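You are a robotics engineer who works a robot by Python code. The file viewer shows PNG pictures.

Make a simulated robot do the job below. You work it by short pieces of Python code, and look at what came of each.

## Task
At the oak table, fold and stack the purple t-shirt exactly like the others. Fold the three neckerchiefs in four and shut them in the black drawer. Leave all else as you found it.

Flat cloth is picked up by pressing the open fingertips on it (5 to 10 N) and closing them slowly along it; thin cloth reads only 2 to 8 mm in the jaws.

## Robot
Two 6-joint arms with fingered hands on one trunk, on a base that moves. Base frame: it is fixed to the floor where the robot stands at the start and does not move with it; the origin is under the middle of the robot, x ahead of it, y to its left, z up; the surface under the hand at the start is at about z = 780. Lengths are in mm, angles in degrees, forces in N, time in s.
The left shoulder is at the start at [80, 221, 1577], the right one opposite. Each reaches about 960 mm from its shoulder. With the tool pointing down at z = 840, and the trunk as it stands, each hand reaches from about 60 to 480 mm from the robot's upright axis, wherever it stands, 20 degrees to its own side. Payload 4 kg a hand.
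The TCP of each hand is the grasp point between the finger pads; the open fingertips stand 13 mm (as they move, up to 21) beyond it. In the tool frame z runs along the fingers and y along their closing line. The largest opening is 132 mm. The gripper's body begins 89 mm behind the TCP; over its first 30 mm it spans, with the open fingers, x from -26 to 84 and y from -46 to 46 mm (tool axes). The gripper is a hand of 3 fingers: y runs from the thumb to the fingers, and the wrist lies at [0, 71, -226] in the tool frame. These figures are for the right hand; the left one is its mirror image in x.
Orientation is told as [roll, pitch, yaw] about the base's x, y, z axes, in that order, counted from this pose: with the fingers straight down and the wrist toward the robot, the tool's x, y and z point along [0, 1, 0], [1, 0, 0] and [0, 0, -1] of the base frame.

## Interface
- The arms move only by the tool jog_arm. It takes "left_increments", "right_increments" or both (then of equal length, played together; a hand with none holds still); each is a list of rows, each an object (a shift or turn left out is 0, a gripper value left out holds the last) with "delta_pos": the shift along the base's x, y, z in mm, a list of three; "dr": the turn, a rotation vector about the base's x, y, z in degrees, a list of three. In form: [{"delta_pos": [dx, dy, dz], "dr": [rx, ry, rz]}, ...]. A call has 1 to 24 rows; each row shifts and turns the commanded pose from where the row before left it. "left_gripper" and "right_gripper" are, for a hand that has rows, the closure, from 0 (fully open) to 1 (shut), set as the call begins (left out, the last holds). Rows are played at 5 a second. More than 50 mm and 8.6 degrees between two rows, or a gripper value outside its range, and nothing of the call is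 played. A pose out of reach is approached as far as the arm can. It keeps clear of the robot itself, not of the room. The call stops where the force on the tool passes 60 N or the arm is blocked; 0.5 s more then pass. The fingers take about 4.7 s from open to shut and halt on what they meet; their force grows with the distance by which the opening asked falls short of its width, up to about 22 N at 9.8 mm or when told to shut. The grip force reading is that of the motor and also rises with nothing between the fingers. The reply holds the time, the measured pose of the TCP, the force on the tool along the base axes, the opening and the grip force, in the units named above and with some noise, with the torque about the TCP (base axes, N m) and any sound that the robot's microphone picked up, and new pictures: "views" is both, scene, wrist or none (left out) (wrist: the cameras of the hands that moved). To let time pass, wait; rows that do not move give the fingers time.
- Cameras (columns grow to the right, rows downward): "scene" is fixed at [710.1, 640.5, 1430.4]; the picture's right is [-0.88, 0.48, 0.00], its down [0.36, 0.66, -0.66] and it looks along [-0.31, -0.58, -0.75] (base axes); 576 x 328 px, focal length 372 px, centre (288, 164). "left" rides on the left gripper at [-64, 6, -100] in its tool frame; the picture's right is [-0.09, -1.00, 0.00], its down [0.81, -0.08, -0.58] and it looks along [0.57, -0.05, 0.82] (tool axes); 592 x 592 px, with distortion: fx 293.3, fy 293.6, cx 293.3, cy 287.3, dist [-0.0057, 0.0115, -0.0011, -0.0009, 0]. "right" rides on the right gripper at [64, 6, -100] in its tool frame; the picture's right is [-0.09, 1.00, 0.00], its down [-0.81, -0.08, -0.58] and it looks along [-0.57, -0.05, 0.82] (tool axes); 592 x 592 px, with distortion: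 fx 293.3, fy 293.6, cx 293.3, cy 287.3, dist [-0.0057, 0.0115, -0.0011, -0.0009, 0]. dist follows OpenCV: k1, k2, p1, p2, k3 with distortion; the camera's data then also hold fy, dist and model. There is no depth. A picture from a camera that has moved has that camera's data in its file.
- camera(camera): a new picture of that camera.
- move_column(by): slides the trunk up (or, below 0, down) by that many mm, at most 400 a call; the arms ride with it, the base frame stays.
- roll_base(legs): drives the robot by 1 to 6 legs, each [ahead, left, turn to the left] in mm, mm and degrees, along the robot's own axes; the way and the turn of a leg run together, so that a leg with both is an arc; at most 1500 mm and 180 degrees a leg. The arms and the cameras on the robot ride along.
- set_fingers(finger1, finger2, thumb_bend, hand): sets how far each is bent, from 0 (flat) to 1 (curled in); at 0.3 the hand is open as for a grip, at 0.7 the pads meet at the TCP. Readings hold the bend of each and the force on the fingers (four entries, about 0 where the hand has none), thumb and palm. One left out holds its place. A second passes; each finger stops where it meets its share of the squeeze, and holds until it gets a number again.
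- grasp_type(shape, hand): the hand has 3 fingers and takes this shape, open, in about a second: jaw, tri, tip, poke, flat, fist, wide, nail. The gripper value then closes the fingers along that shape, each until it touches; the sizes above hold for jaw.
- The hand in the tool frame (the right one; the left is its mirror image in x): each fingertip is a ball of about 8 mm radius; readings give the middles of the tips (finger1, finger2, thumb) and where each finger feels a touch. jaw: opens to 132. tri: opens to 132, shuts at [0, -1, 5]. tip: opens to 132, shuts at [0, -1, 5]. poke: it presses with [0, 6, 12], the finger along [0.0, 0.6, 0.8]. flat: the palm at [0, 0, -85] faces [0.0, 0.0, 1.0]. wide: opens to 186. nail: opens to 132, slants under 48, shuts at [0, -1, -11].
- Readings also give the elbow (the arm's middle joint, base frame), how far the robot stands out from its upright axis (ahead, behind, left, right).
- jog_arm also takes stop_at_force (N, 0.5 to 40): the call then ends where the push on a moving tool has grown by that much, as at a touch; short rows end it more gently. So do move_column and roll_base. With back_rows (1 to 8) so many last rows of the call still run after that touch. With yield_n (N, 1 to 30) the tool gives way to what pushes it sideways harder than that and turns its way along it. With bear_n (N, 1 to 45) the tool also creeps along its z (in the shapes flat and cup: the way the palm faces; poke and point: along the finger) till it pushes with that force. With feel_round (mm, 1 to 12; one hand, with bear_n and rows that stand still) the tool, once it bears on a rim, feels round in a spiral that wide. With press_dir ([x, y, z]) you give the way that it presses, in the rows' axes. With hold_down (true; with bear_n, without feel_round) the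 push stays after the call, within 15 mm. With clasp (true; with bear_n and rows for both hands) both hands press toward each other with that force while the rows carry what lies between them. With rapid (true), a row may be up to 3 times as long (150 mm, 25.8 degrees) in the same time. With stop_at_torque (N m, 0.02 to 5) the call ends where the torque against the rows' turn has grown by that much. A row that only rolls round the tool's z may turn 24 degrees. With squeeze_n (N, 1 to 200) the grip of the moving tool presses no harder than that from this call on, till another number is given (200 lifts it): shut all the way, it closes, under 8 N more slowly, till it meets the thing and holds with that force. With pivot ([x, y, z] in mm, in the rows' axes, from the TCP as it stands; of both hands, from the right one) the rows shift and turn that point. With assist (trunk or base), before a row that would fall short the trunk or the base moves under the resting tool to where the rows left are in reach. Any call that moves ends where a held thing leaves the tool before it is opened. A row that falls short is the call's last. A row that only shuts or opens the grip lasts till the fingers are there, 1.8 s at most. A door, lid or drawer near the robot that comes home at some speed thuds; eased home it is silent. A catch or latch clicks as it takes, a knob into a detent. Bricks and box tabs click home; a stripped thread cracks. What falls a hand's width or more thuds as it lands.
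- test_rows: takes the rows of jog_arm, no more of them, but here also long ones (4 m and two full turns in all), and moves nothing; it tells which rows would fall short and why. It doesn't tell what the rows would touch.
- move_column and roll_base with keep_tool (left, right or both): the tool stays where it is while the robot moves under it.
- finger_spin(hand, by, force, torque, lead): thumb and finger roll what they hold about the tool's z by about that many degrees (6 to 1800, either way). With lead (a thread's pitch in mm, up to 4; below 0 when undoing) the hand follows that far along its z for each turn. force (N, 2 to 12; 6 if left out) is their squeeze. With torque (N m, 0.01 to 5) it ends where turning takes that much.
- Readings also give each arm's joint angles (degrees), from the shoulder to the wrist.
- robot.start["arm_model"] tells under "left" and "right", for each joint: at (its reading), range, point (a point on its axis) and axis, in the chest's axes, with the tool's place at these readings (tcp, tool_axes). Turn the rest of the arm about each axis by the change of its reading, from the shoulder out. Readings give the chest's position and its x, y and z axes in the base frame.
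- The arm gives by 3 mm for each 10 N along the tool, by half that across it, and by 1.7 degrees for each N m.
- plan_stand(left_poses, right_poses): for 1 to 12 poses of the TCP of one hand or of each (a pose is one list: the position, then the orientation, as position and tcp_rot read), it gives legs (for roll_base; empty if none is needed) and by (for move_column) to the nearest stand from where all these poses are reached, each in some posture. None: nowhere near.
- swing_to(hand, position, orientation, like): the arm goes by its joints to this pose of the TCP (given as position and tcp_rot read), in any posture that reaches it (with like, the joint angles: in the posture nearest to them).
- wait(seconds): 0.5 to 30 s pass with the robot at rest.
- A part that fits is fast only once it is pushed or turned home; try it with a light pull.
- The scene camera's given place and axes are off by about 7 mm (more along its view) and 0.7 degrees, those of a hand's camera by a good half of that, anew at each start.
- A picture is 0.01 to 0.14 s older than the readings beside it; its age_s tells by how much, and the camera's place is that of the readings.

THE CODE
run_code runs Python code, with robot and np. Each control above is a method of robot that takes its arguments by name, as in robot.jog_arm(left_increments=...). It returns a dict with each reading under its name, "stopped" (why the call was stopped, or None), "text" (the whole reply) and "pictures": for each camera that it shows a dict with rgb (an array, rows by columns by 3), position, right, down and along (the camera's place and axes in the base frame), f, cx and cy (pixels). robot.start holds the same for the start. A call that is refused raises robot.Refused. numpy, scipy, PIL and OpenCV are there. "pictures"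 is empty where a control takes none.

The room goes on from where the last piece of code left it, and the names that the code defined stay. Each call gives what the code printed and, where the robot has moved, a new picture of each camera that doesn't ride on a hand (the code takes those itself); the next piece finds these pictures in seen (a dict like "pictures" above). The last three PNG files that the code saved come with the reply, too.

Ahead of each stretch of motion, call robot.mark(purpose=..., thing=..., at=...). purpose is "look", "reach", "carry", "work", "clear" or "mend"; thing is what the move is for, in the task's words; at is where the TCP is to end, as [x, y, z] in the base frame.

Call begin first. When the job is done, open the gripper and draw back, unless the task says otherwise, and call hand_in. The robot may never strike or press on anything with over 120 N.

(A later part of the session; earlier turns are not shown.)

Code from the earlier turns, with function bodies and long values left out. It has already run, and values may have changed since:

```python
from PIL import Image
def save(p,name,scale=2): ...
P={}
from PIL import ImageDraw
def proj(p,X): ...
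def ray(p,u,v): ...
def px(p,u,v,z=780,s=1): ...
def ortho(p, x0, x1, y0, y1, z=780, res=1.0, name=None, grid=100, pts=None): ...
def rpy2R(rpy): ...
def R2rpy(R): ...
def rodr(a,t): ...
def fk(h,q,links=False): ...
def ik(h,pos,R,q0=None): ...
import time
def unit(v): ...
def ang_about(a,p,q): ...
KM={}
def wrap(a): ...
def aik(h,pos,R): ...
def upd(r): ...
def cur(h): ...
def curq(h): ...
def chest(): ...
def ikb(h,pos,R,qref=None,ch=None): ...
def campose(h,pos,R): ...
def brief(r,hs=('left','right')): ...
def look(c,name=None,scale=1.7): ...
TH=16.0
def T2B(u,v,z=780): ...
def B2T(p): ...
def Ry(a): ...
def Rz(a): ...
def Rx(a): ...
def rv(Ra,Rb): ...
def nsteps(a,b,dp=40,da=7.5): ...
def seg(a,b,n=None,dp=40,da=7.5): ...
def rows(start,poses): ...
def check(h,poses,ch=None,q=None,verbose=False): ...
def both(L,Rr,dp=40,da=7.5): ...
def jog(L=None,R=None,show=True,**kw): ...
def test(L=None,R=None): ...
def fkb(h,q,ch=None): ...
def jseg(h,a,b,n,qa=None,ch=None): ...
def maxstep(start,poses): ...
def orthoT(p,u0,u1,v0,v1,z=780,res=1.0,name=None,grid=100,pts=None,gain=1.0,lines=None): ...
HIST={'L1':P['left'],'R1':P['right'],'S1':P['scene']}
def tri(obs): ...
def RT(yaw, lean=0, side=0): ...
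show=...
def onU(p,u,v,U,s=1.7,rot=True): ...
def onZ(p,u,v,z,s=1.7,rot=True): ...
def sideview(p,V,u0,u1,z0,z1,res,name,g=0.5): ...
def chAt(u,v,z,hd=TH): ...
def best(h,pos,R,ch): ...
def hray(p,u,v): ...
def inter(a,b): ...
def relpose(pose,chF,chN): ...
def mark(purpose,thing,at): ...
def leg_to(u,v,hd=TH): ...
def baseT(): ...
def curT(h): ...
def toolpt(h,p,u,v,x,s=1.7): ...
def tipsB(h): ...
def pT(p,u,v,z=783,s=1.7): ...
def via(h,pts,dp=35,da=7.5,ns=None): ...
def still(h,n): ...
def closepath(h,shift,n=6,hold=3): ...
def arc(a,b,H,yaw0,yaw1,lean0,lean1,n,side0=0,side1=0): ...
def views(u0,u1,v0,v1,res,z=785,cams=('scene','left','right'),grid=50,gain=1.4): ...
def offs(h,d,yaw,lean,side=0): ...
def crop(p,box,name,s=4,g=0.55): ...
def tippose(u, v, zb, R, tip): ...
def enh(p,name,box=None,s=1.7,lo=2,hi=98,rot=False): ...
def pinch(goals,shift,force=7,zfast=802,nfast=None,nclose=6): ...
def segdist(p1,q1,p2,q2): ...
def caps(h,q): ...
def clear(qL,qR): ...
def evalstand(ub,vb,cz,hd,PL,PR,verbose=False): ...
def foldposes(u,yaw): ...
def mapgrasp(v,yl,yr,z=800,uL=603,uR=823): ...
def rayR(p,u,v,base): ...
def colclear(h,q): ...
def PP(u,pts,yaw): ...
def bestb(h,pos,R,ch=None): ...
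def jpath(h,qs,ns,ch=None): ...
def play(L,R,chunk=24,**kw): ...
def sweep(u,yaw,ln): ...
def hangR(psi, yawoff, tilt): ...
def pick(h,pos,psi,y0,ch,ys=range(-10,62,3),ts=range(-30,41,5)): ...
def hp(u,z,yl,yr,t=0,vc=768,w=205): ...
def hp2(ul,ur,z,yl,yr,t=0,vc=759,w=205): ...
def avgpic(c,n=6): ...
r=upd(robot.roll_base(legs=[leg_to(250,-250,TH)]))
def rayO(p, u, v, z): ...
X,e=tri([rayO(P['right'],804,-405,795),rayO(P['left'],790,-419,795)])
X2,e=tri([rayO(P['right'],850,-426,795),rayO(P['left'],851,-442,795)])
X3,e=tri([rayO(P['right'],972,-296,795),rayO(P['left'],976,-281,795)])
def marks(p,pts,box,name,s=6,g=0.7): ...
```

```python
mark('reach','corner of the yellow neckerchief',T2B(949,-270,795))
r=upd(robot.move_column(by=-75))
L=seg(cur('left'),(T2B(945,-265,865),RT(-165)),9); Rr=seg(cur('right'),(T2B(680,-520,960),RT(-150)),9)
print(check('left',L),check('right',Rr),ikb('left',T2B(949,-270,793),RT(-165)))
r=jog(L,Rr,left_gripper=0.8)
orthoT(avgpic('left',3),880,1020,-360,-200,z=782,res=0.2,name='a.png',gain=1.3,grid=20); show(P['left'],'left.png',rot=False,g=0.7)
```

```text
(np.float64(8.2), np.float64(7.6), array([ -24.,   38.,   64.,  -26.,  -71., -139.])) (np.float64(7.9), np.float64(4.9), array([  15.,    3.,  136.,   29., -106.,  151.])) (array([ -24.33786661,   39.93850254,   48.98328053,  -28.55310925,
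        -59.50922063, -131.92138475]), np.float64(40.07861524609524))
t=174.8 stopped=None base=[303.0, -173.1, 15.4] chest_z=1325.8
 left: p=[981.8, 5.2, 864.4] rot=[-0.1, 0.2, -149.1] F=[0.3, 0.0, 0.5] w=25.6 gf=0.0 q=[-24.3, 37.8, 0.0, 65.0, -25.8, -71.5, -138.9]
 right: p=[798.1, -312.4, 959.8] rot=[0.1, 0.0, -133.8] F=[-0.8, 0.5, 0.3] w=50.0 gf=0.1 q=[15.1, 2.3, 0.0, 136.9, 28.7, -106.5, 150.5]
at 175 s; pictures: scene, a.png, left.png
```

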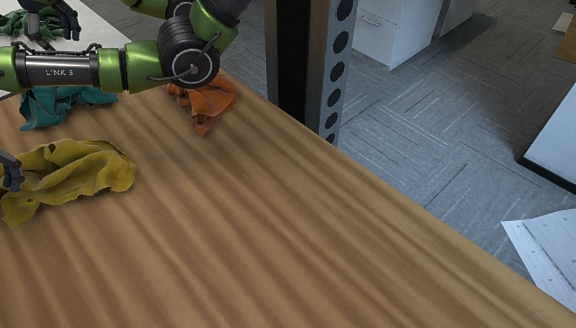

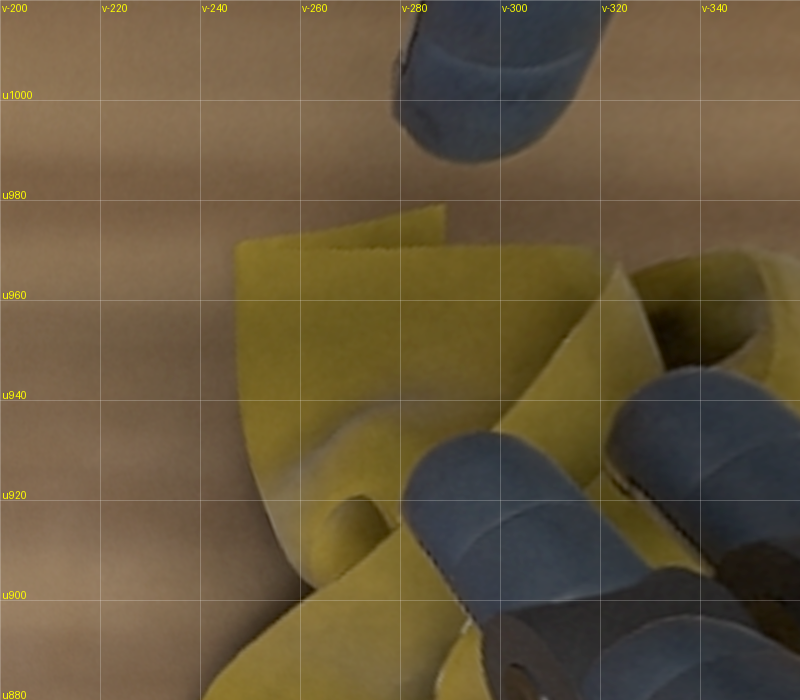

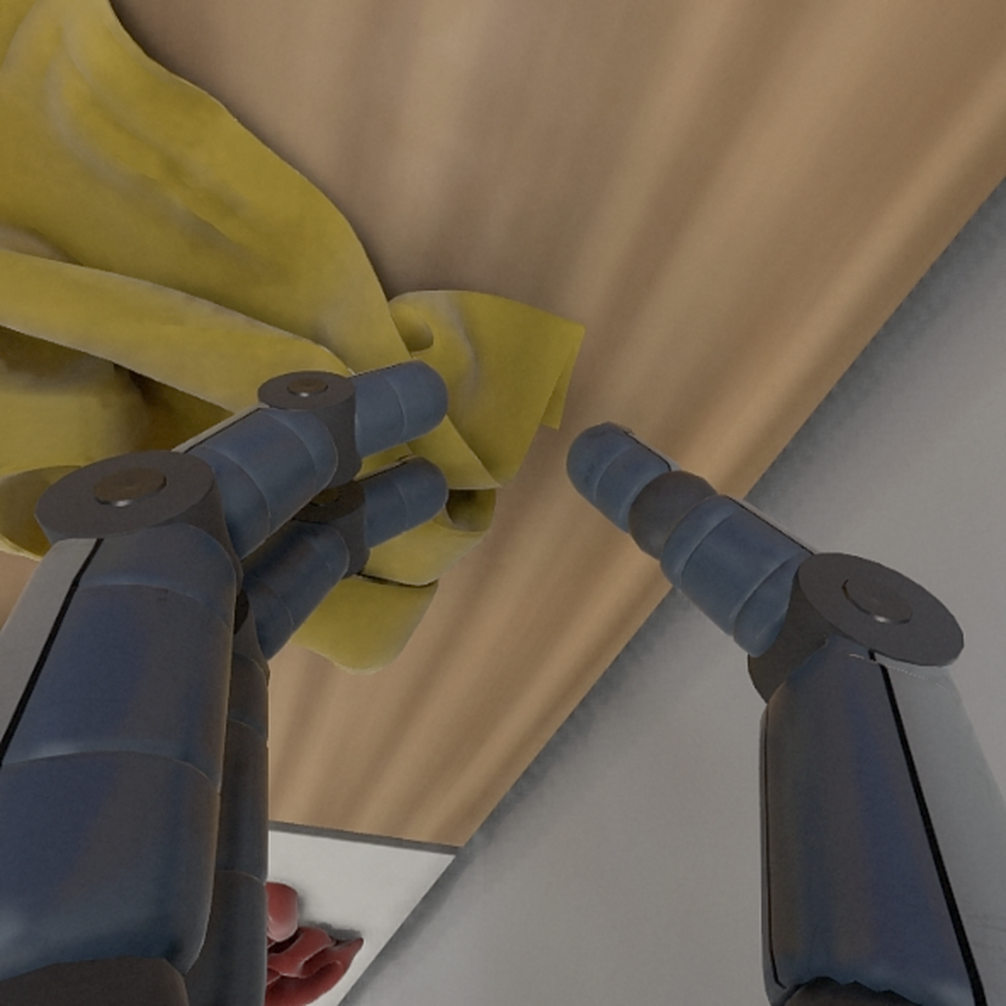

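```python
r=pinch({'left':(947,-267,RT(-165))},{'left':0},force=7,zfast=801,nfast=4,nclose=4); print(curT('left'))
show(look('left'),'left.png',rot=False,g=0.7)
# hang poses
for cz in (1500,1576):
    ch=chAt(244,-250,cz,15.4)
    for pos in [(700,-50,1500),(650,-30,1520),(750,-30,1450)]:
        for ln in (30,50,70):
            for yw in (-160,-120,-90):
                q,m=best('left',T2B(*pos),RT(yw,ln),ch)
                if m>3: print(cz,pos,ln,yw,np.round(q),round(m))
```

```text
left pressed [ 946.5 -267.1  795.7] [-0.4, -0.4, 6.2]
t=180.7 stopped=None base=[303.0, -173.1, 15.4] chest_z=1325.9
 left: p=[983.5, 3.8, 792.5] rot=[0.3, -0.2, -149.1] F=[-1.4, -0.1, 7.4] w=0.0 gf=22.1 q=[-24.2, 38.4, 0.0, 51.9, -27.7, -60.4, -132.9]
[ 946.4 -267.4  792.5]
at 181 s; pictures: scene, left.png
```

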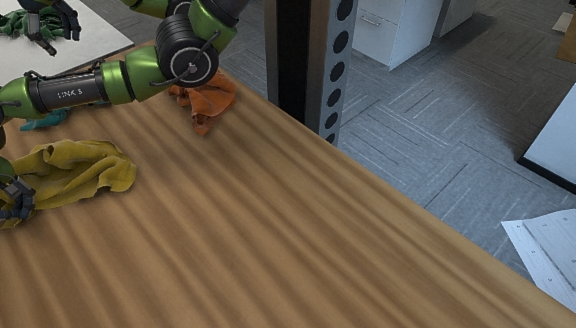

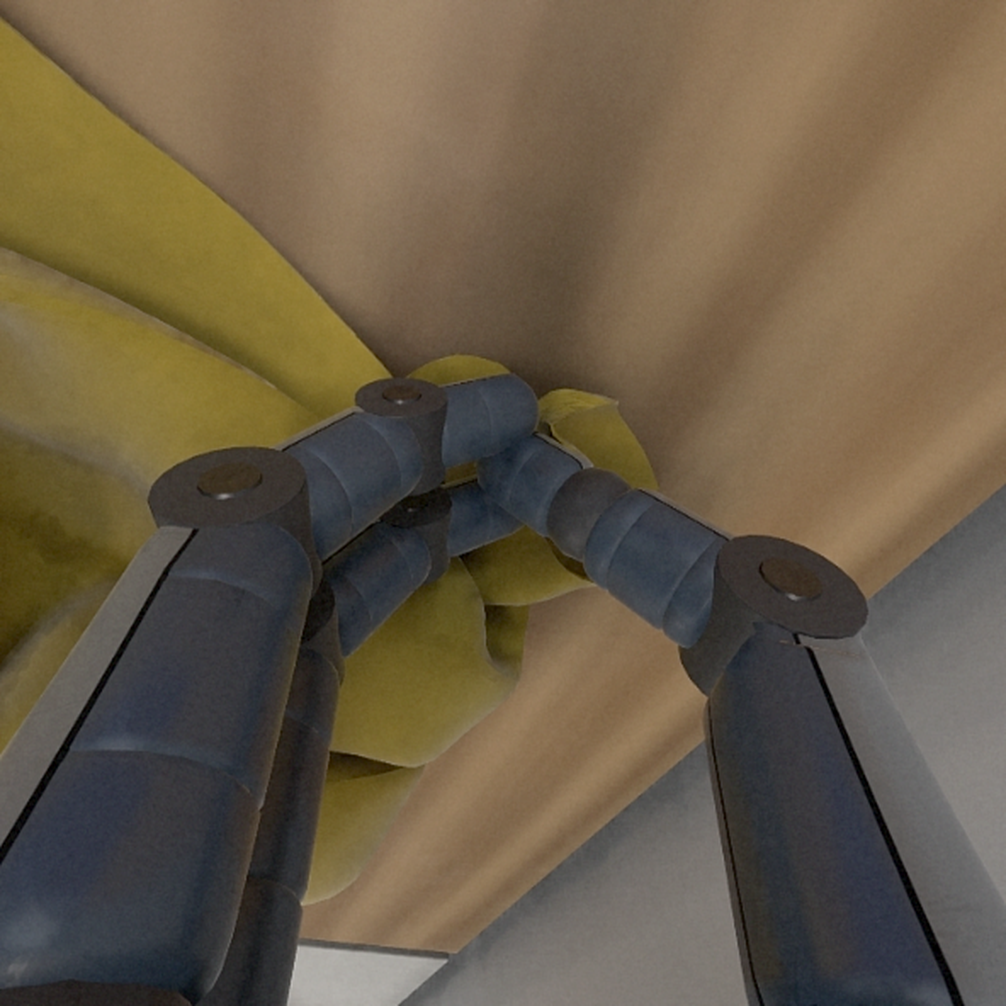

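```python
mark('work','yellow neckerchief: lift by a corner to open it',T2B(850,-200,1400))
L=via('left',[(T2B(945,-262,830),RT(-165)),(T2B(925,-245,930),RT(-163,5))],ns=[3,4])
r=jog(L,None); show(look('left'),'left.png',rot=False,g=0.7)
for ub in (244,50):
  ch=chAt(ub,-250,1580,15.4)
  for pos in [(850,-100,1450),(850,-100,1530),(700,-100,1450),(700,-100,1530),(600,-100,1500)]:
        o=[]
        for ln in (15,30,45,60):
            for yw in (-160,-120,-90):
                q,m=best('left',T2B(*pos),RT(yw,ln),ch)
                if m>5: o.append((ln,yw,round(m)))
        print(ub,pos,o)
```

```text
t=183.5 stopped=None base=[303.0, -173.1, 15.4] chest_z=1325.8
 left: p=[956.2, 20.9, 926.6] rot=[1.1, 4.4, -146.9] F=[0.2, 0.0, -0.1] w=1.8 gf=13.7 q=[-24.1, 33.1, 0.0, 82.8, -27.5, -80.3, -142.0]
244 (850, -100, 1450) [(30, -160, 10), (45, -160, 9), (45, -120, 15), (60, -160, 7), (60, -120, 11), (60, -90, 12)]
244 (850, -100, 1530) [(45, -160, 9), (45, -120, 11), (60, -160, 5), (60, -120, 11), (60, -90, 6)]
244 (700, -100, 1450) []
244 (700, -100, 1530) []
244 (600, -100, 1500) []
50 (850, -100, 1450) [(15, -160, 15), (15, -120, 16), (30, -160, 17), (30, -120, 24), (30, -90, 8), (45, -160, 23), (45, -120, 34), (45, -90, 16), (60, -160, 33), (60, -120, 47), (60, -90, 27)]
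50 (850, -100, 1530) [(15, -160, 13), (15, -120, 13), (30, -160, 15), (30, -120, 19), (45, -160, 19), (45, -120, 29), (45, -90, 12), (60, -160, 26), (60, -120, 41), (60, -90, 22)]
50 (700, -100, 1450) [(15, -160, 8), (30, -160, 11), (30, -120, 8), (45, -160, 17), (45, -120, 21), (60, -160, 14), (60, -120, 18), (60, -90, 15)]
50 (700, -100, 1530) [(30, -160, 7), (45, -160, 11), (45, -120, 14), (60, -160, 13), (60, -120, 18), (60, -90, 9)]
50 (600, -100, 1500) [(45, -120, 7)]
at 184 s; pictures: scene, left.png
```

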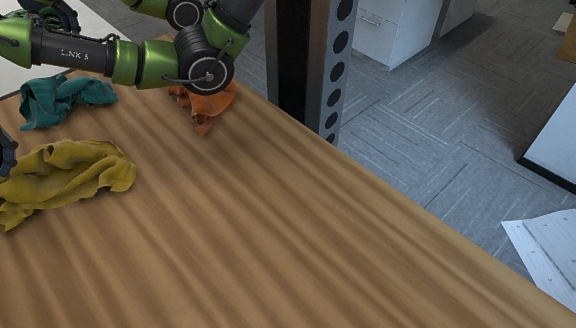

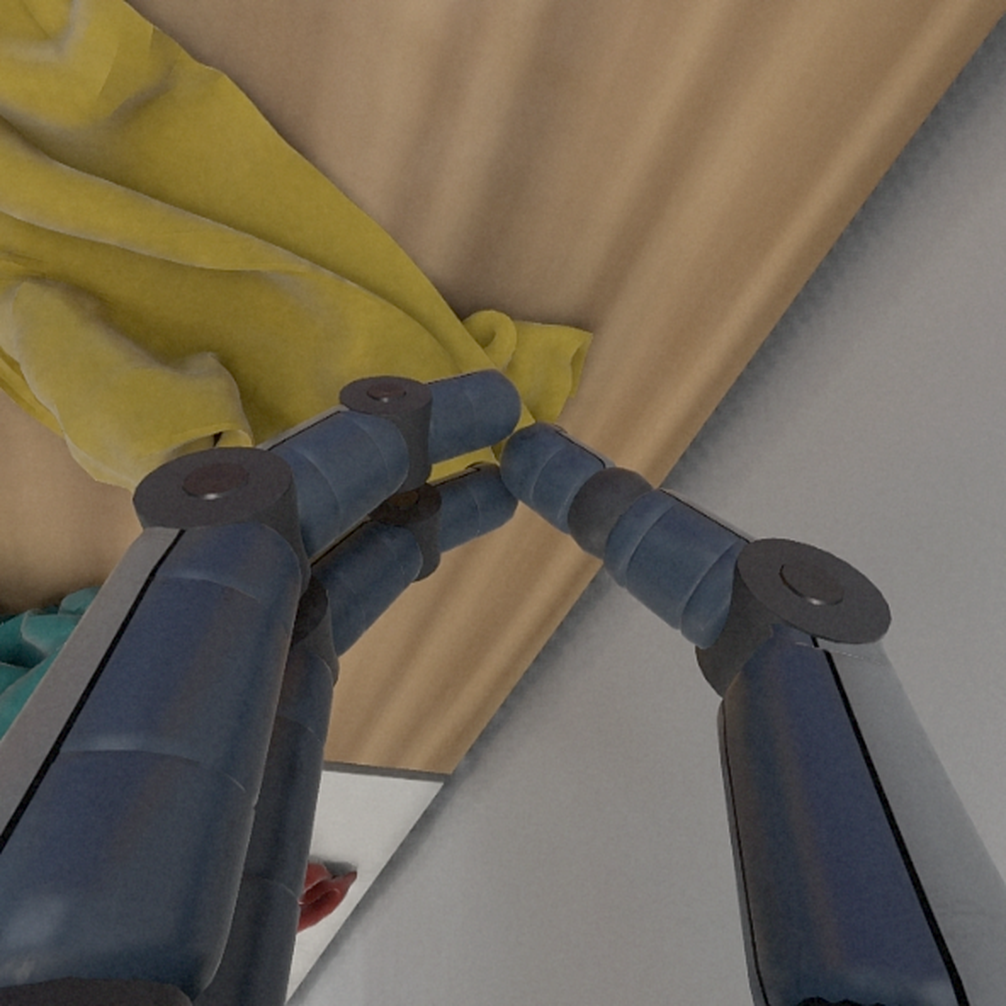

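```python
orthoT(avgpic('left',3),700,1020,-460,-140,z=784,res=0.35,name='a.png',gain=1.3,grid=20)
```

```text
at 184 s; pictures: a.png
```

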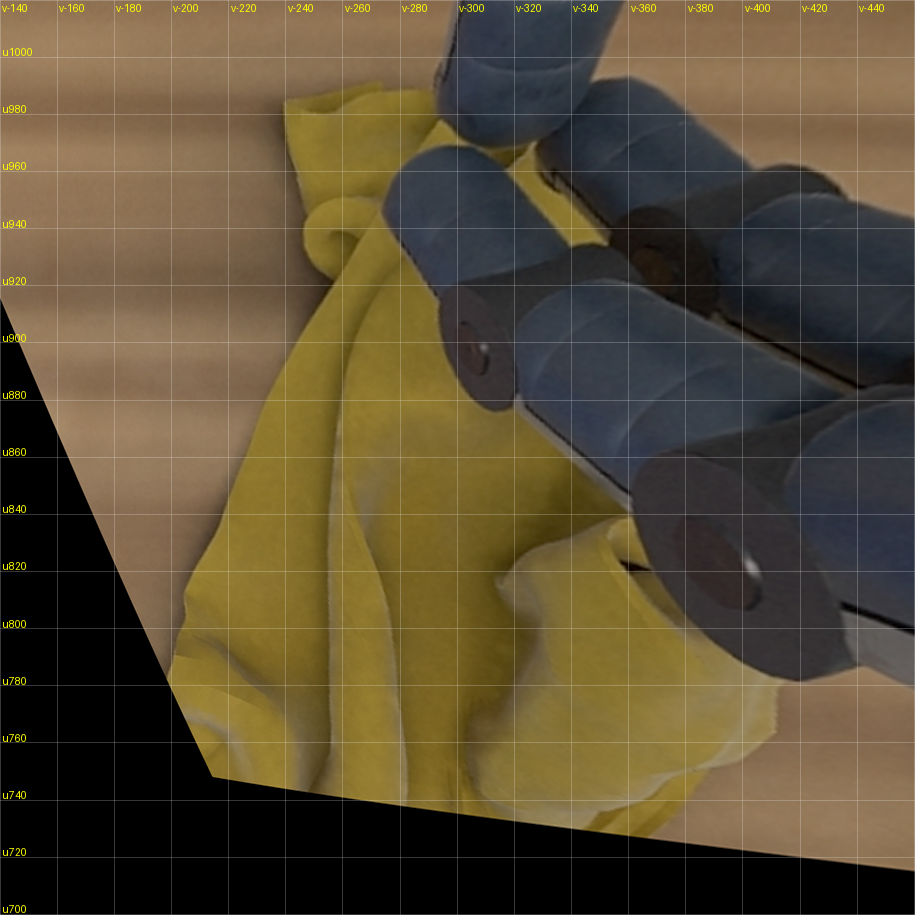

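```python
mark('mend','corner of the yellow neckerchief',T2B(957,-260,795))
Rg=RT(-172,-4)
L=via('left',[(T2B(957,-260,835),Rg)],ns=[4]); r=jog(L,None,left_gripper=0.745,show=False)
r=pinch({'left':(957,-261,Rg)},{'left':14},force=9,zfast=801,nfast=3,nclose=6); print(curT('left'))
show(look('left'),'a.png',rot=False,g=0.7)
L=via('left',[offs('left',(-2,3,35),-170,-2),(T2B(915,-240,930),RT(-163,5))],ns=[3,4])
r=jog(L,None); show(look('left'),'left.png',rot=False,g=0.7)
```

```text
left pressed [ 958.3 -260.5  795.2] [-0.1, 1.7, 9.0]
t=189.7 stopped=None base=[303.1, -173.1, 15.4] chest_z=1325.8
 left: p=[980.3, 8.4, 794.4] rot=[-0.3, -3.5, -156.2] F=[2.4, 1.0, 7.5] w=1.1 gf=21.7 q=[-22.7, 39.0, 0.0, 51.7, -21.0, -60.1, -143.5]
[ 944.6 -262.1  794.4]
t=191.8 stopped=None base=[303.0, -173.1, 15.4] chest_z=1325.8
 left: p=[943.6, 20.7, 925.3] rot=[1.3, 4.4, -146.5] F=[0.4, 0.0, -0.5] w=0.4 gf=22.0 q=[-24.3, 31.1, 0.0, 85.9, -27.6, -81.4, -142.0]
at 192 s; pictures: scene, a.png, left.png
```

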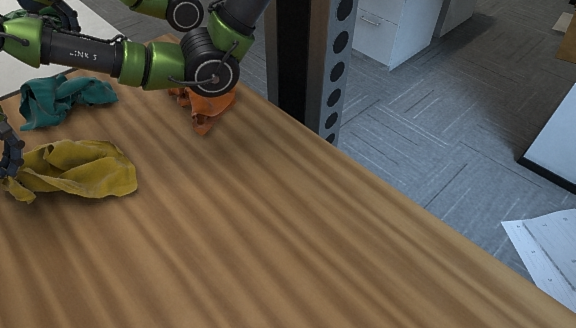

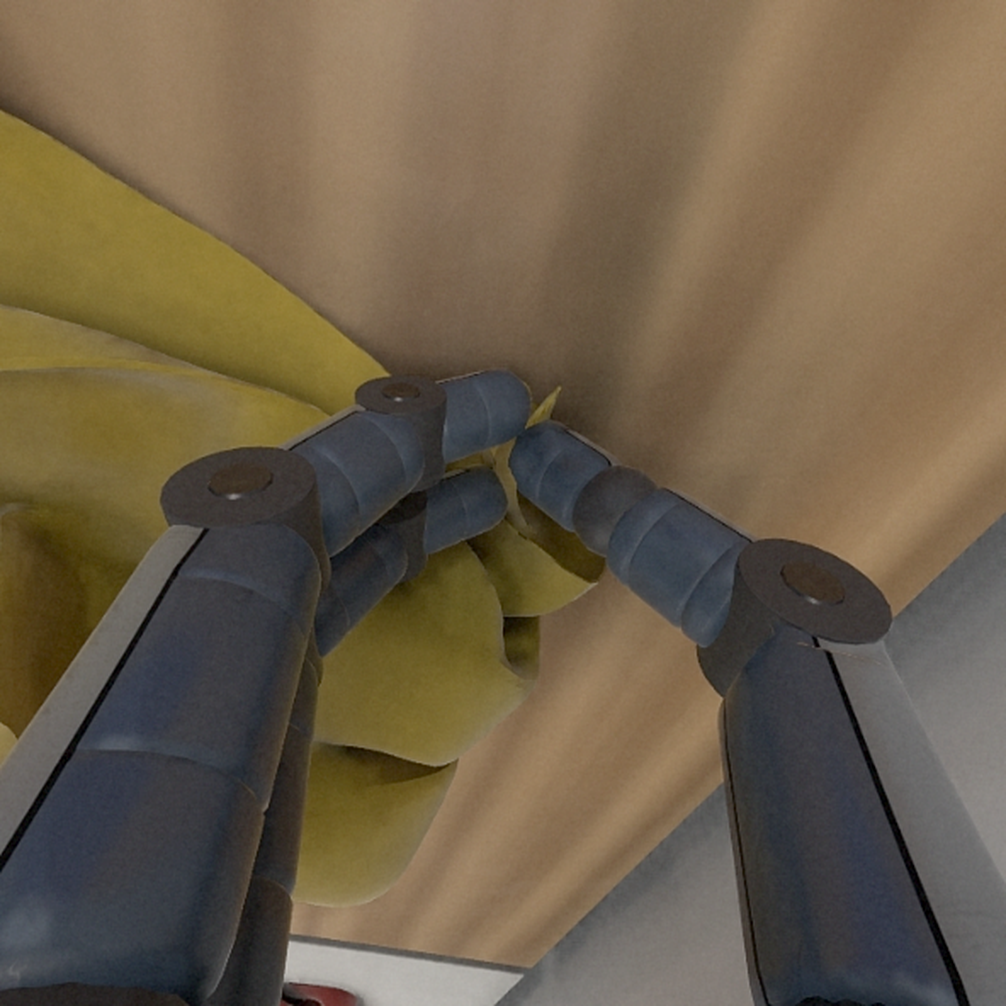

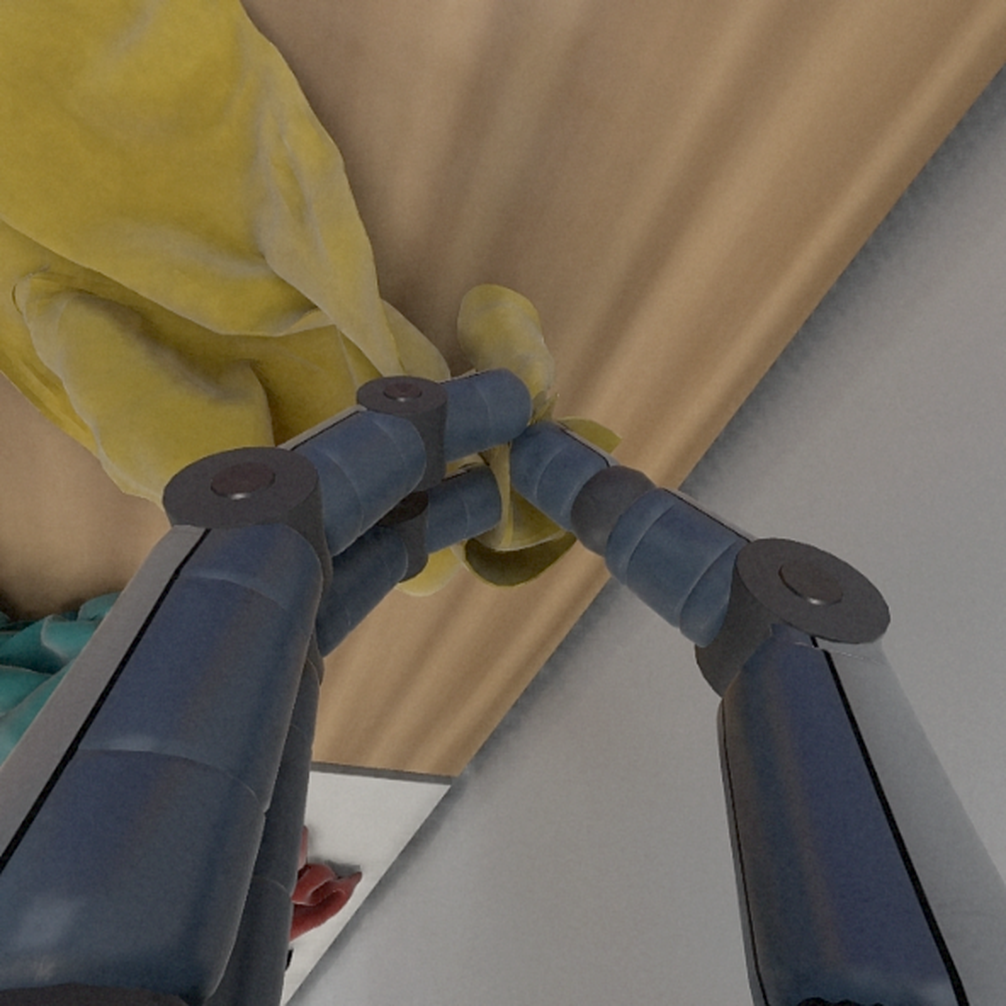

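```python
mark('work','yellow neckerchief: let it hang from a corner',T2B(620,50,1520))
r=upd(robot.move_column(by=255)); print(r['stopped'],curT('left'))
goal=(T2B(870,-110,1520),RT(-150,42)); print(bestb('left',*goal))
L=jseg('left',cur('left'),goal,13); print(check('left',L),maxstep(cur('left'),L),[np.round(B2T(p[0])).tolist() for p in L[::3]])
if not r['stopped'] and check('left',L)[0]>2:
    r=jog(L,None)
    show(look('left'),'left.png',rot=False,g=0.7)
```

```text
None [ 913.8 -240.3 1179.8]
(array([ -17.4445943 ,   39.59093622,  130.48708179,  -36.34491431,
        -93.43648301, -154.00457426]), np.float64(16.512918214384683))
(np.float64(16.5), np.float64(3.5), array([ -17.,   40.,  130.,  -36.,  -93., -154.])) (np.float64(31.6), np.float64(3.0)) [[921.0, -234.0, 1210.0], [932.0, -210.0, 1298.0], [926.0, -180.0, 1382.0], [905.0, -146.0, 1457.0], [870.0, -110.0, 1520.0]]
t=199.1 stopped=None base=[303.0, -173.1, 15.4] chest_z=1580.7
 left: p=[866.0, 134.3, 1521.2] rot=[24.3, 35.5, -126.1] F=[-0.2, -1.3, -1.3] w=0.4 gf=21.6 q=[-17.9, 39.8, 0.0, 131.1, -36.9, -93.9, -154.4]
at 200 s; pictures: scene, left.png
```

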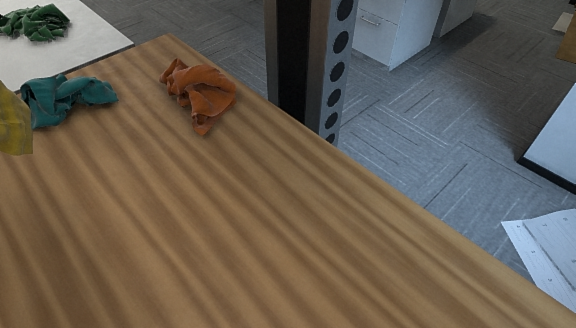

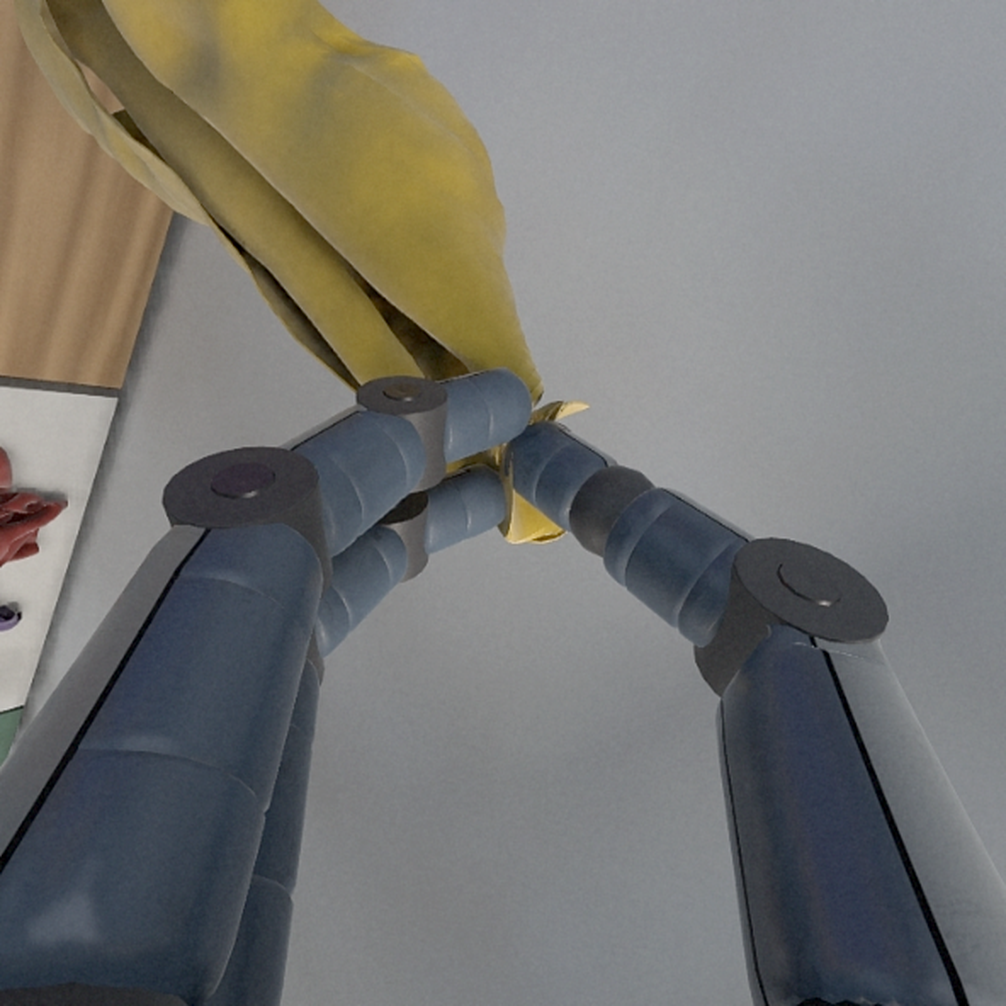

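```python
r=upd(robot.roll_base(legs=[leg_to(20,-100,TH)])); print(r['stopped'],baseT(),curT('left'),curT('right'))
time.sleep(1.5)
S=avgpic('scene',3); show(S,'a.png',rot=False,g=0.7,s=2.5); show(look('right'),'right.png',rot=False,g=0.7)
```

```text
None (array([ 21., -99.]), 16.0) [ 645.7   46.  1520.2] [ 460.4 -365.1 1214.1]
at 208 s; pictures: scene, a.png, right.png
```

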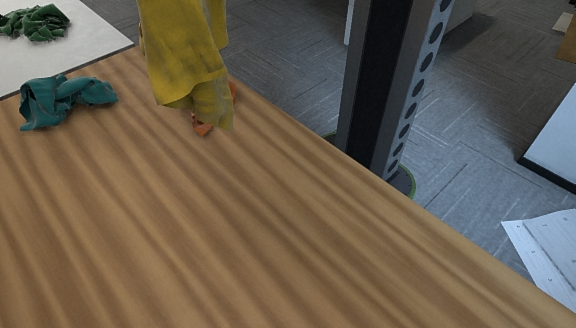

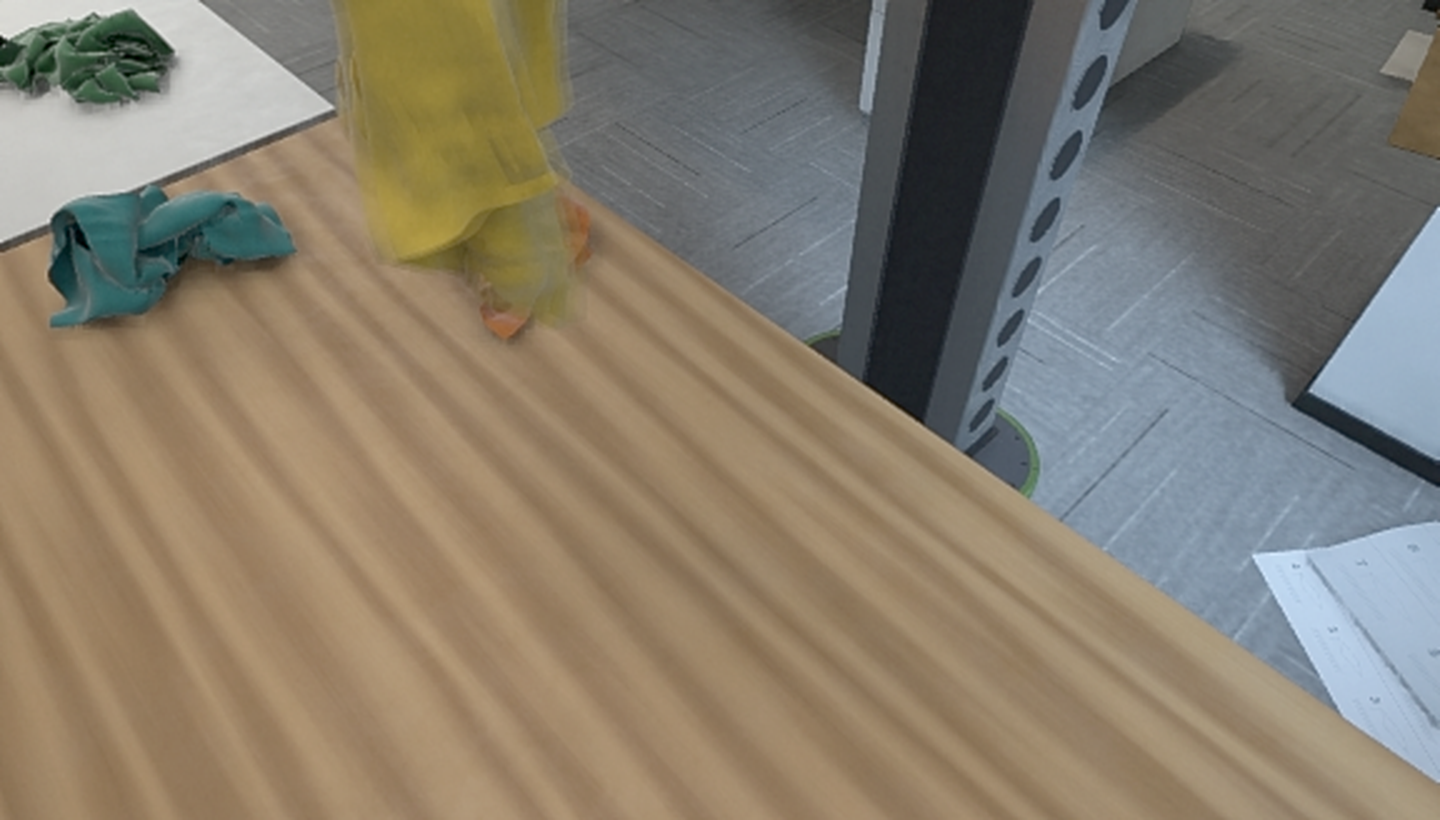

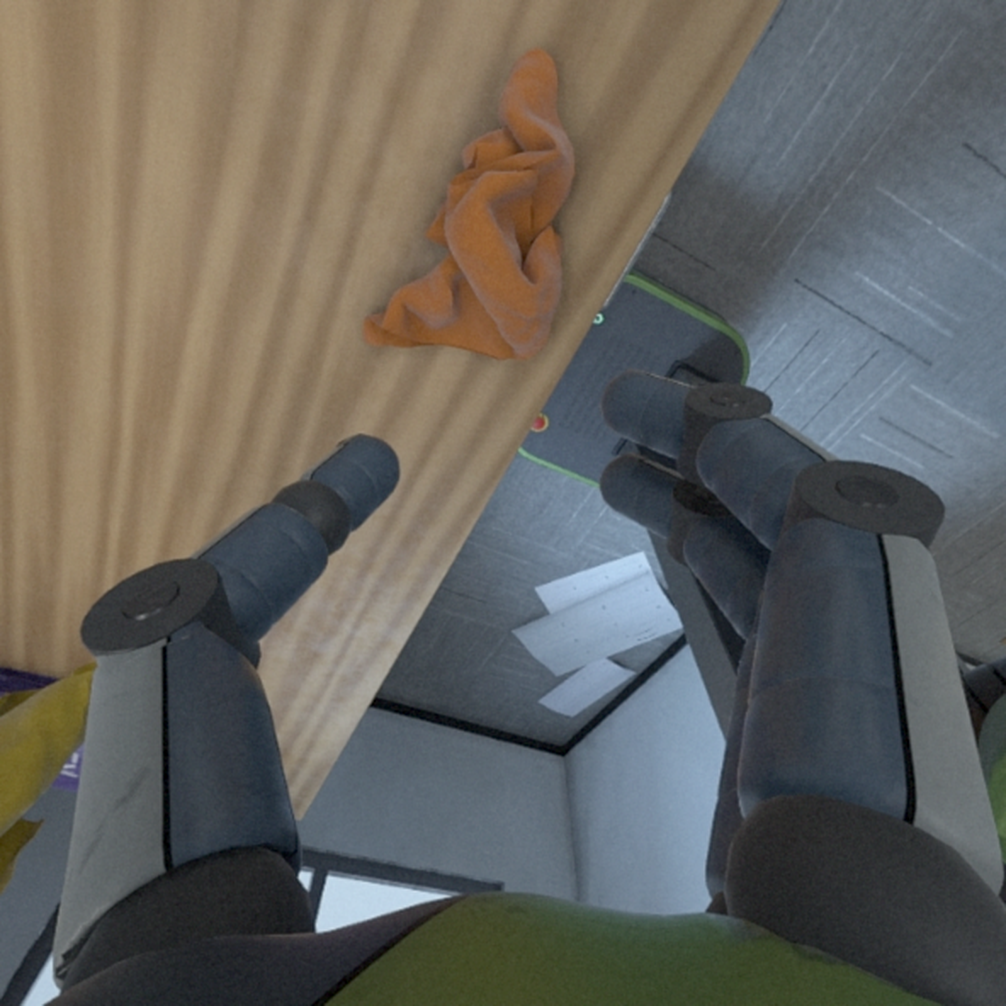

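```python
def aimR(az,el,roll=0,h='right'):
    # tool z toward azimuth az (table frame), el below horizontal; closing line level, camera underneath; roll about tool z
    z=Rz(TH+az)@np.array([np.cos(np.radians(el)),0,-np.sin(np.radians(el))])
    y=Rz(TH+az+(90 if h=='right' else -90))@np.array([1.,0,0]); x=np.cross(y,z)
    return np.column_stack([x,y,z])@Rz(roll)
def bestc(h,pos,R,ch=None,sign=None):
    c0,C=ch if ch is not None else chest()
    s=[(q,m) for q,m in aik(h,C.T@(pos-c0),C.T@R) if q[4]<0 and abs(q[0])<108]
    return max(s,key=lambda t:t[1]) if s else (np.zeros(6),-99)
for az in (45,60,75,90):
    for el in (20,40,55):
        p0=T2B(620,30,1050); R=aimR(az,el); o=[]
        for d in (260,0):
            q,m=bestc('right',p0-d*unit([R[0,2],R[1,2],0]),R); o.append((np.round(q).tolist(),round(m)))
        print(az,el,o)
print(curq('right'))
```

```text
45 20 [([-27.0, -33.0, 109.0, -83.0, -23.0, -14.0], 33), ([-38.0, 5.0, 77.0, -75.0, -35.0, -21.0], 69)]
45 40 [([-31.0, -30.0, 119.0, -44.0, -43.0, -65.0], 28), ([-39.0, 10.0, 83.0, -48.0, -51.0, -60.0], 64)]
45 55 [([-33.0, -23.0, 122.0, -37.0, -63.0, -82.0], 25), ([-40.0, 17.0, 80.0, -41.0, -65.0, -75.0], 50)]
60 20 [([5.0, -23.0, 103.0, 73.0, -24.0, 178.0], -6), ([-30.0, 5.0, 77.0, -56.0, -14.0, -45.0], 70)]
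60 40 [([-3.0, -21.0, 114.0, 15.0, -33.0, -136.0], 33), ([-33.0, 9.0, 84.0, -30.0, -38.0, -84.0], 63)]
60 55 [([-11.0, -17.0, 118.0, -7.0, -49.0, -124.0], 29), ([-35.0, 15.0, 82.0, -29.0, -54.0, -94.0], 61)]
75 20 [([15.0, -5.0, 89.0, 75.0, -48.0, 172.0], 0), ([-23.0, 9.0, 72.0, 57.0, -12.0, -162.0], 10)]
75 40 [([8.0, -6.0, 101.0, 42.0, -48.0, -169.0], 3), ([-27.0, 11.0, 81.0, 1.0, -32.0, -120.0], 52)]
75 55 [([1.0, -5.0, 106.0, 19.0, -54.0, -157.0], 15), ([-31.0, 16.0, 81.0, -12.0, -47.0, -117.0], 55)]
90 20 [([15.0, 15.0, 64.0, 78.0, -62.0, 163.0], 9), ([-17.0, 16.0, 62.0, 79.0, -30.0, 170.0], 2)]
90 40 [([10.0, 12.0, 80.0, 53.0, -59.0, 174.0], -2), ([-22.0, 16.0, 74.0, 32.0, -36.0, -155.0], 17)]
90 55 [([5.0, 11.0, 88.0, 34.0, -60.0, -179.0], -7), ([-26.0, 19.0, 77.0, 9.0, -45.0, -144.0], 28)]
[  15.     2.3  136.8   28.6 -106.5  150.5]
at 208 s; pictures: none, as the robot has not moved
```

```python
S=avgpic('scene',3); crop(S,(110,0,270,150),'a.png',7,0.7)
rng=np.random.default_rng(0); q0=curq('right'); k=KM['right']; cand=[]
for i in range(6000):
    q=np.clip(q0+rng.normal(0,1,6)*np.array([20,20,25,35,35,25]),k['lo']+5,k['hi']-5)
    T,R=fkb('right',q); cp=campose('right',T,R)
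    uv=proj(cp,np.array([T2B(620,40,z) for z in (950,1050,1200)]))
    if np.isnan(uv).any(): continue
    d=np.linalg.norm(cp['position']-T2B(620,40,1050))
    ok=((uv[:,0]>40)&(uv[:,0]<550)&(uv[:,1]>30)&((uv[:,1]<215)|((abs(uv[:,0]-295)<55)&(uv[:,1]<480)))).all()
    if ok and 300<d<480 and T[2]>950: cand.append((np.abs(q-q0).max(),np.round(q).tolist(),np.round(B2T(T)).tolist(),np.round(B2T(R[:,2]),2).tolist(),np.round(B2T(R[:,0]),2).tolist(),round(d)))
cand.sort(); 
for c in cand[:8]: print(c)
```

```text
(np.float64(21.70386325785055), [-7.0, 6.0, 135.0, 47.0, -86.0, 160.0], [495.0, -133.0, 1287.0], [0.15, 0.46, -0.88], [0.81, -0.57, -0.15], 416)
(np.float64(22.5820626940327), [-6.0, -4.0, 142.0, 49.0, -84.0, 155.0], [443.0, -140.0, 1268.0], [0.17, 0.46, -0.87], [0.83, -0.55, -0.13], 421)
(np.float64(22.917273709177145), [0.0, 20.0, 129.0, 52.0, -110.0, 154.0], [517.0, -212.0, 1311.0], [0.06, 0.23, -0.97], [0.89, -0.45, -0.05], 473)
(np.float64(24.450633098348845), [-9.0, 1.0, 142.0, 50.0, -96.0, 138.0], [449.0, -139.0, 1279.0], [0.25, 0.32, -0.91], [0.95, -0.27, 0.17], 426)
(np.float64(25.493091106081444), [-1.0, -7.0, 142.0, 54.0, -83.0, 148.0], [446.0, -163.0, 1262.0], [0.22, 0.48, -0.85], [0.84, -0.54, -0.09], 434)
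(np.float64(25.76364079300955), [-11.0, 14.0, 142.0, 40.0, -103.0, 167.0], [469.0, -144.0, 1335.0], [0.14, 0.31, -0.94], [0.81, -0.58, -0.07], 467)
(np.float64(26.155244447277624), [-9.0, 4.0, 142.0, 47.0, -80.0, 142.0], [506.0, -130.0, 1334.0], [0.45, 0.42, -0.79], [0.85, -0.49, 0.22], 460)
(np.float64(27.036686314257736), [-11.0, 15.0, 125.0, 48.0, -96.0, 123.0], [562.0, -124.0, 1282.0], [0.36, 0.25, -0.9], [0.93, -0.14, 0.33], 399)
at 208 s; pictures: a.png
```

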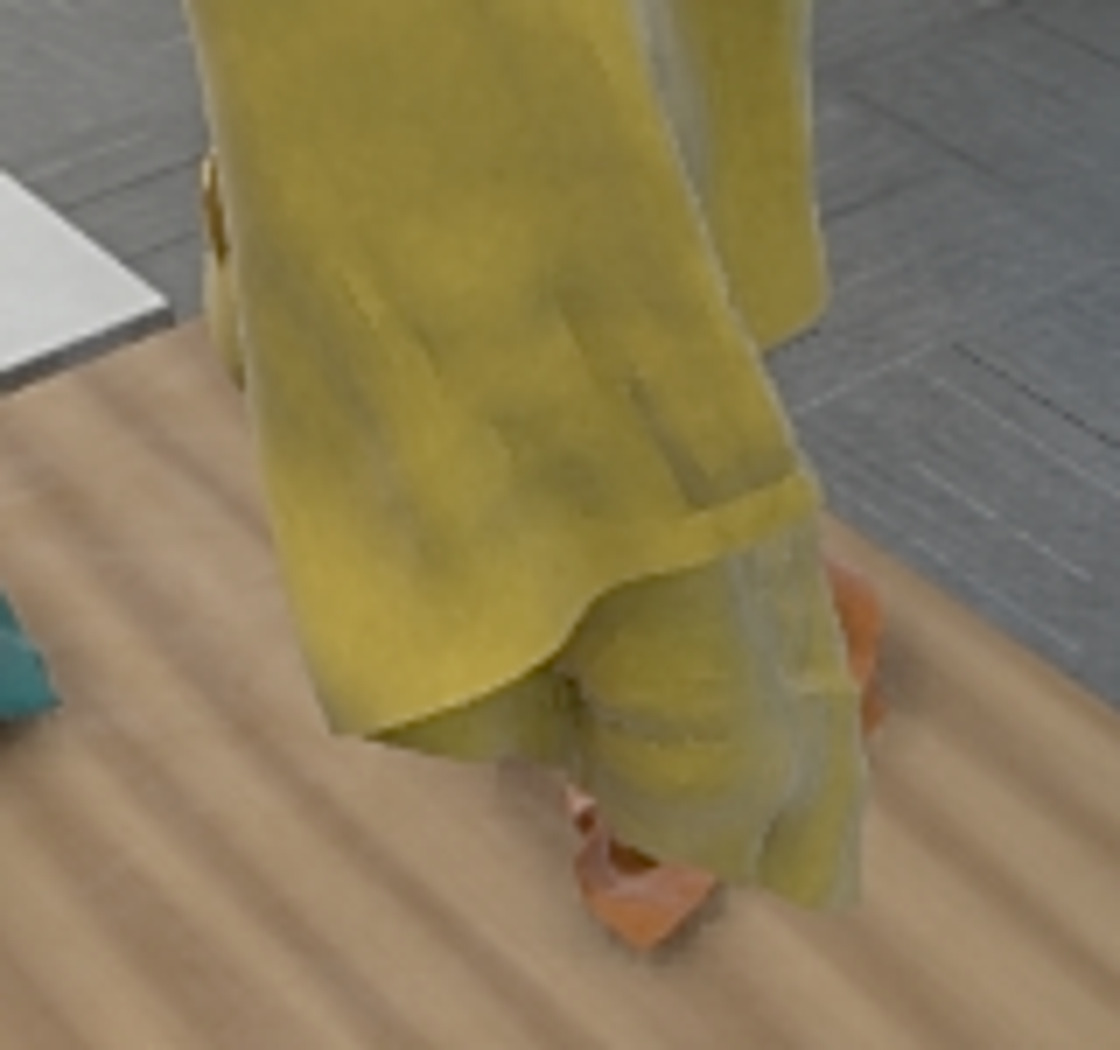

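```python
for az,el in [(55,0),(55,15),(40,10),(70,10)]:
    R=aimR(az,el,180); p0=T2B(640,40,1130); o=[]
    for d in (300,60):
        s=aik('right',chest()[1].T@(p0-d*unit([R[0,2],R[1,2],0])-chest()[0]),chest()[1].T@R)
        o.append([(np.round(q).tolist(),round(m)) for q,m in s if abs(q[0])<100 and m>-5])
    print(az,el,o)
```

```text
55 0 [[([20.0, -9.0, 93.0, 87.0, -115.0, -7.0], 0), ([20.0, -9.0, 93.0, -93.0, 115.0, 173.0], -1)], [([-11.0, 11.0, 70.0, 91.0, -84.0, -9.0], 31), ([-11.0, 11.0, 70.0, -89.0, 84.0, 171.0], 1)]]
55 15 [[([19.0, -10.0, 103.0, 79.0, -115.0, 8.0], 0), ([19.0, -10.0, 103.0, -101.0, 115.0, -172.0], 0)], [([-12.0, 10.0, 81.0, 78.0, -84.0, 12.0], 31), ([-12.0, 10.0, 81.0, -102.0, 84.0, -168.0], 4)]]
40 10 [[([9.0, -29.0, 115.0, 82.0, -88.0, 2.0], 27)], [([-19.0, 1.0, 89.0, 81.0, -62.0, 11.0], 53), ([-19.0, 1.0, 89.0, -99.0, 62.0, -169.0], 3)]]
70 10 [[], [([-8.0, 23.0, 60.0, 81.0, -101.0, -2.0], 14)]]
at 208 s; pictures: none, as the robot has not moved
```

```python
def solve(h,pos,R,near=None,ch=None):
    c0,C=ch if ch is not None else chest(); near=curq(h) if near is None else near
    s=[(q,m) for q,m in aik(h,C.T@(np.asarray(pos,float)-c0),C.T@R) if q[4]<0 and abs(q[0])<108]
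    return max(s,key=lambda t:t[1]) if s else (None,-99)
def jmove(h,goal,dp=40,da=7.8):
    q,m=solve(h,*goal); assert m>0,(q,m)
    for n in range(2,60):
        p,Q=jpath(h,[q],[n]); a,b=maxstep(cur(h),p)
        if a<dp and b<da: return p,Q
R=aimR(45,5,180); goal=(T2B(640,40,1160)-290*unit([R[0,2],R[1,2],0]),R); print(B2T(goal[0]),solve('right',*goal))
Rr,QR=jmove('right',goal); print(len(Rr),min(clear(curq('left'),q) for q in QR),min(colclear('right',q) for q in QR),[np.round(B2T(p[0])).tolist() for p in Rr[::3]]); test(None,Rr)
```

```text
[ 434.93903346 -165.06096654 1160.        ] (array([ 12.97245278, -22.84247797, 112.42579726,  85.98396057,
       -98.10091723,   2.22513493]), np.float64(16.899082770377063))
21 176.14531273360126 16.914856094731192 [[458.0, -363.0, 1204.0], [465.0, -348.0, 1172.0], [473.0, -320.0, 1145.0], [477.0, -283.0, 1128.0], [474.0, -242.0, 1121.0], [465.0, -204.0, 1128.0], [449.0, -176.0, 1145.0]]
every row is in reach
right fingertips at the last pose, as now bent (base frame): [[494.0, -49.0, 1172.0], [493.0, -51.0, 1148.0], [434.0, -18.0, 1160.0]]
at 208 s; pictures: scene
```

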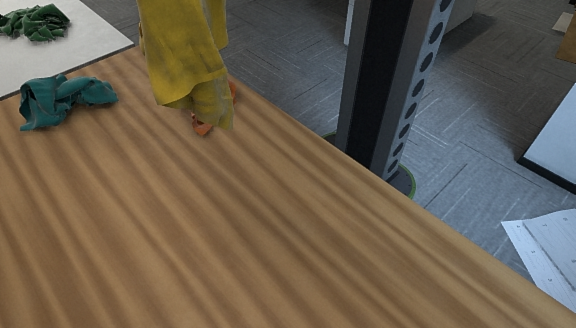

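```python
mark('reach','second corner of the yellow neckerchief',T2B(580,0,1080))
r=jog(None,Rr,right_gripper=0.55)
time.sleep(2)
show(look('right'),'right.png',rot=False,g=0.7); S=look('scene'); crop(S,(110,0,270,150),'a.png',7,0.7)
```

```text
t=212.5 stopped=None base=[47.5, -89.7, 16.0] chest_z=1580.7
 right: p=[463.2, -39.0, 1161.0] rot=[85.1, 0.1, -29.0] F=[-1.7, -1.6, -3.5] w=58.3 gf=0.1 q=[13.5, -23.2, 0.0, 112.7, 86.2, -98.6, 2.2]
at 213 s; pictures: scene, right.png, a.png
```

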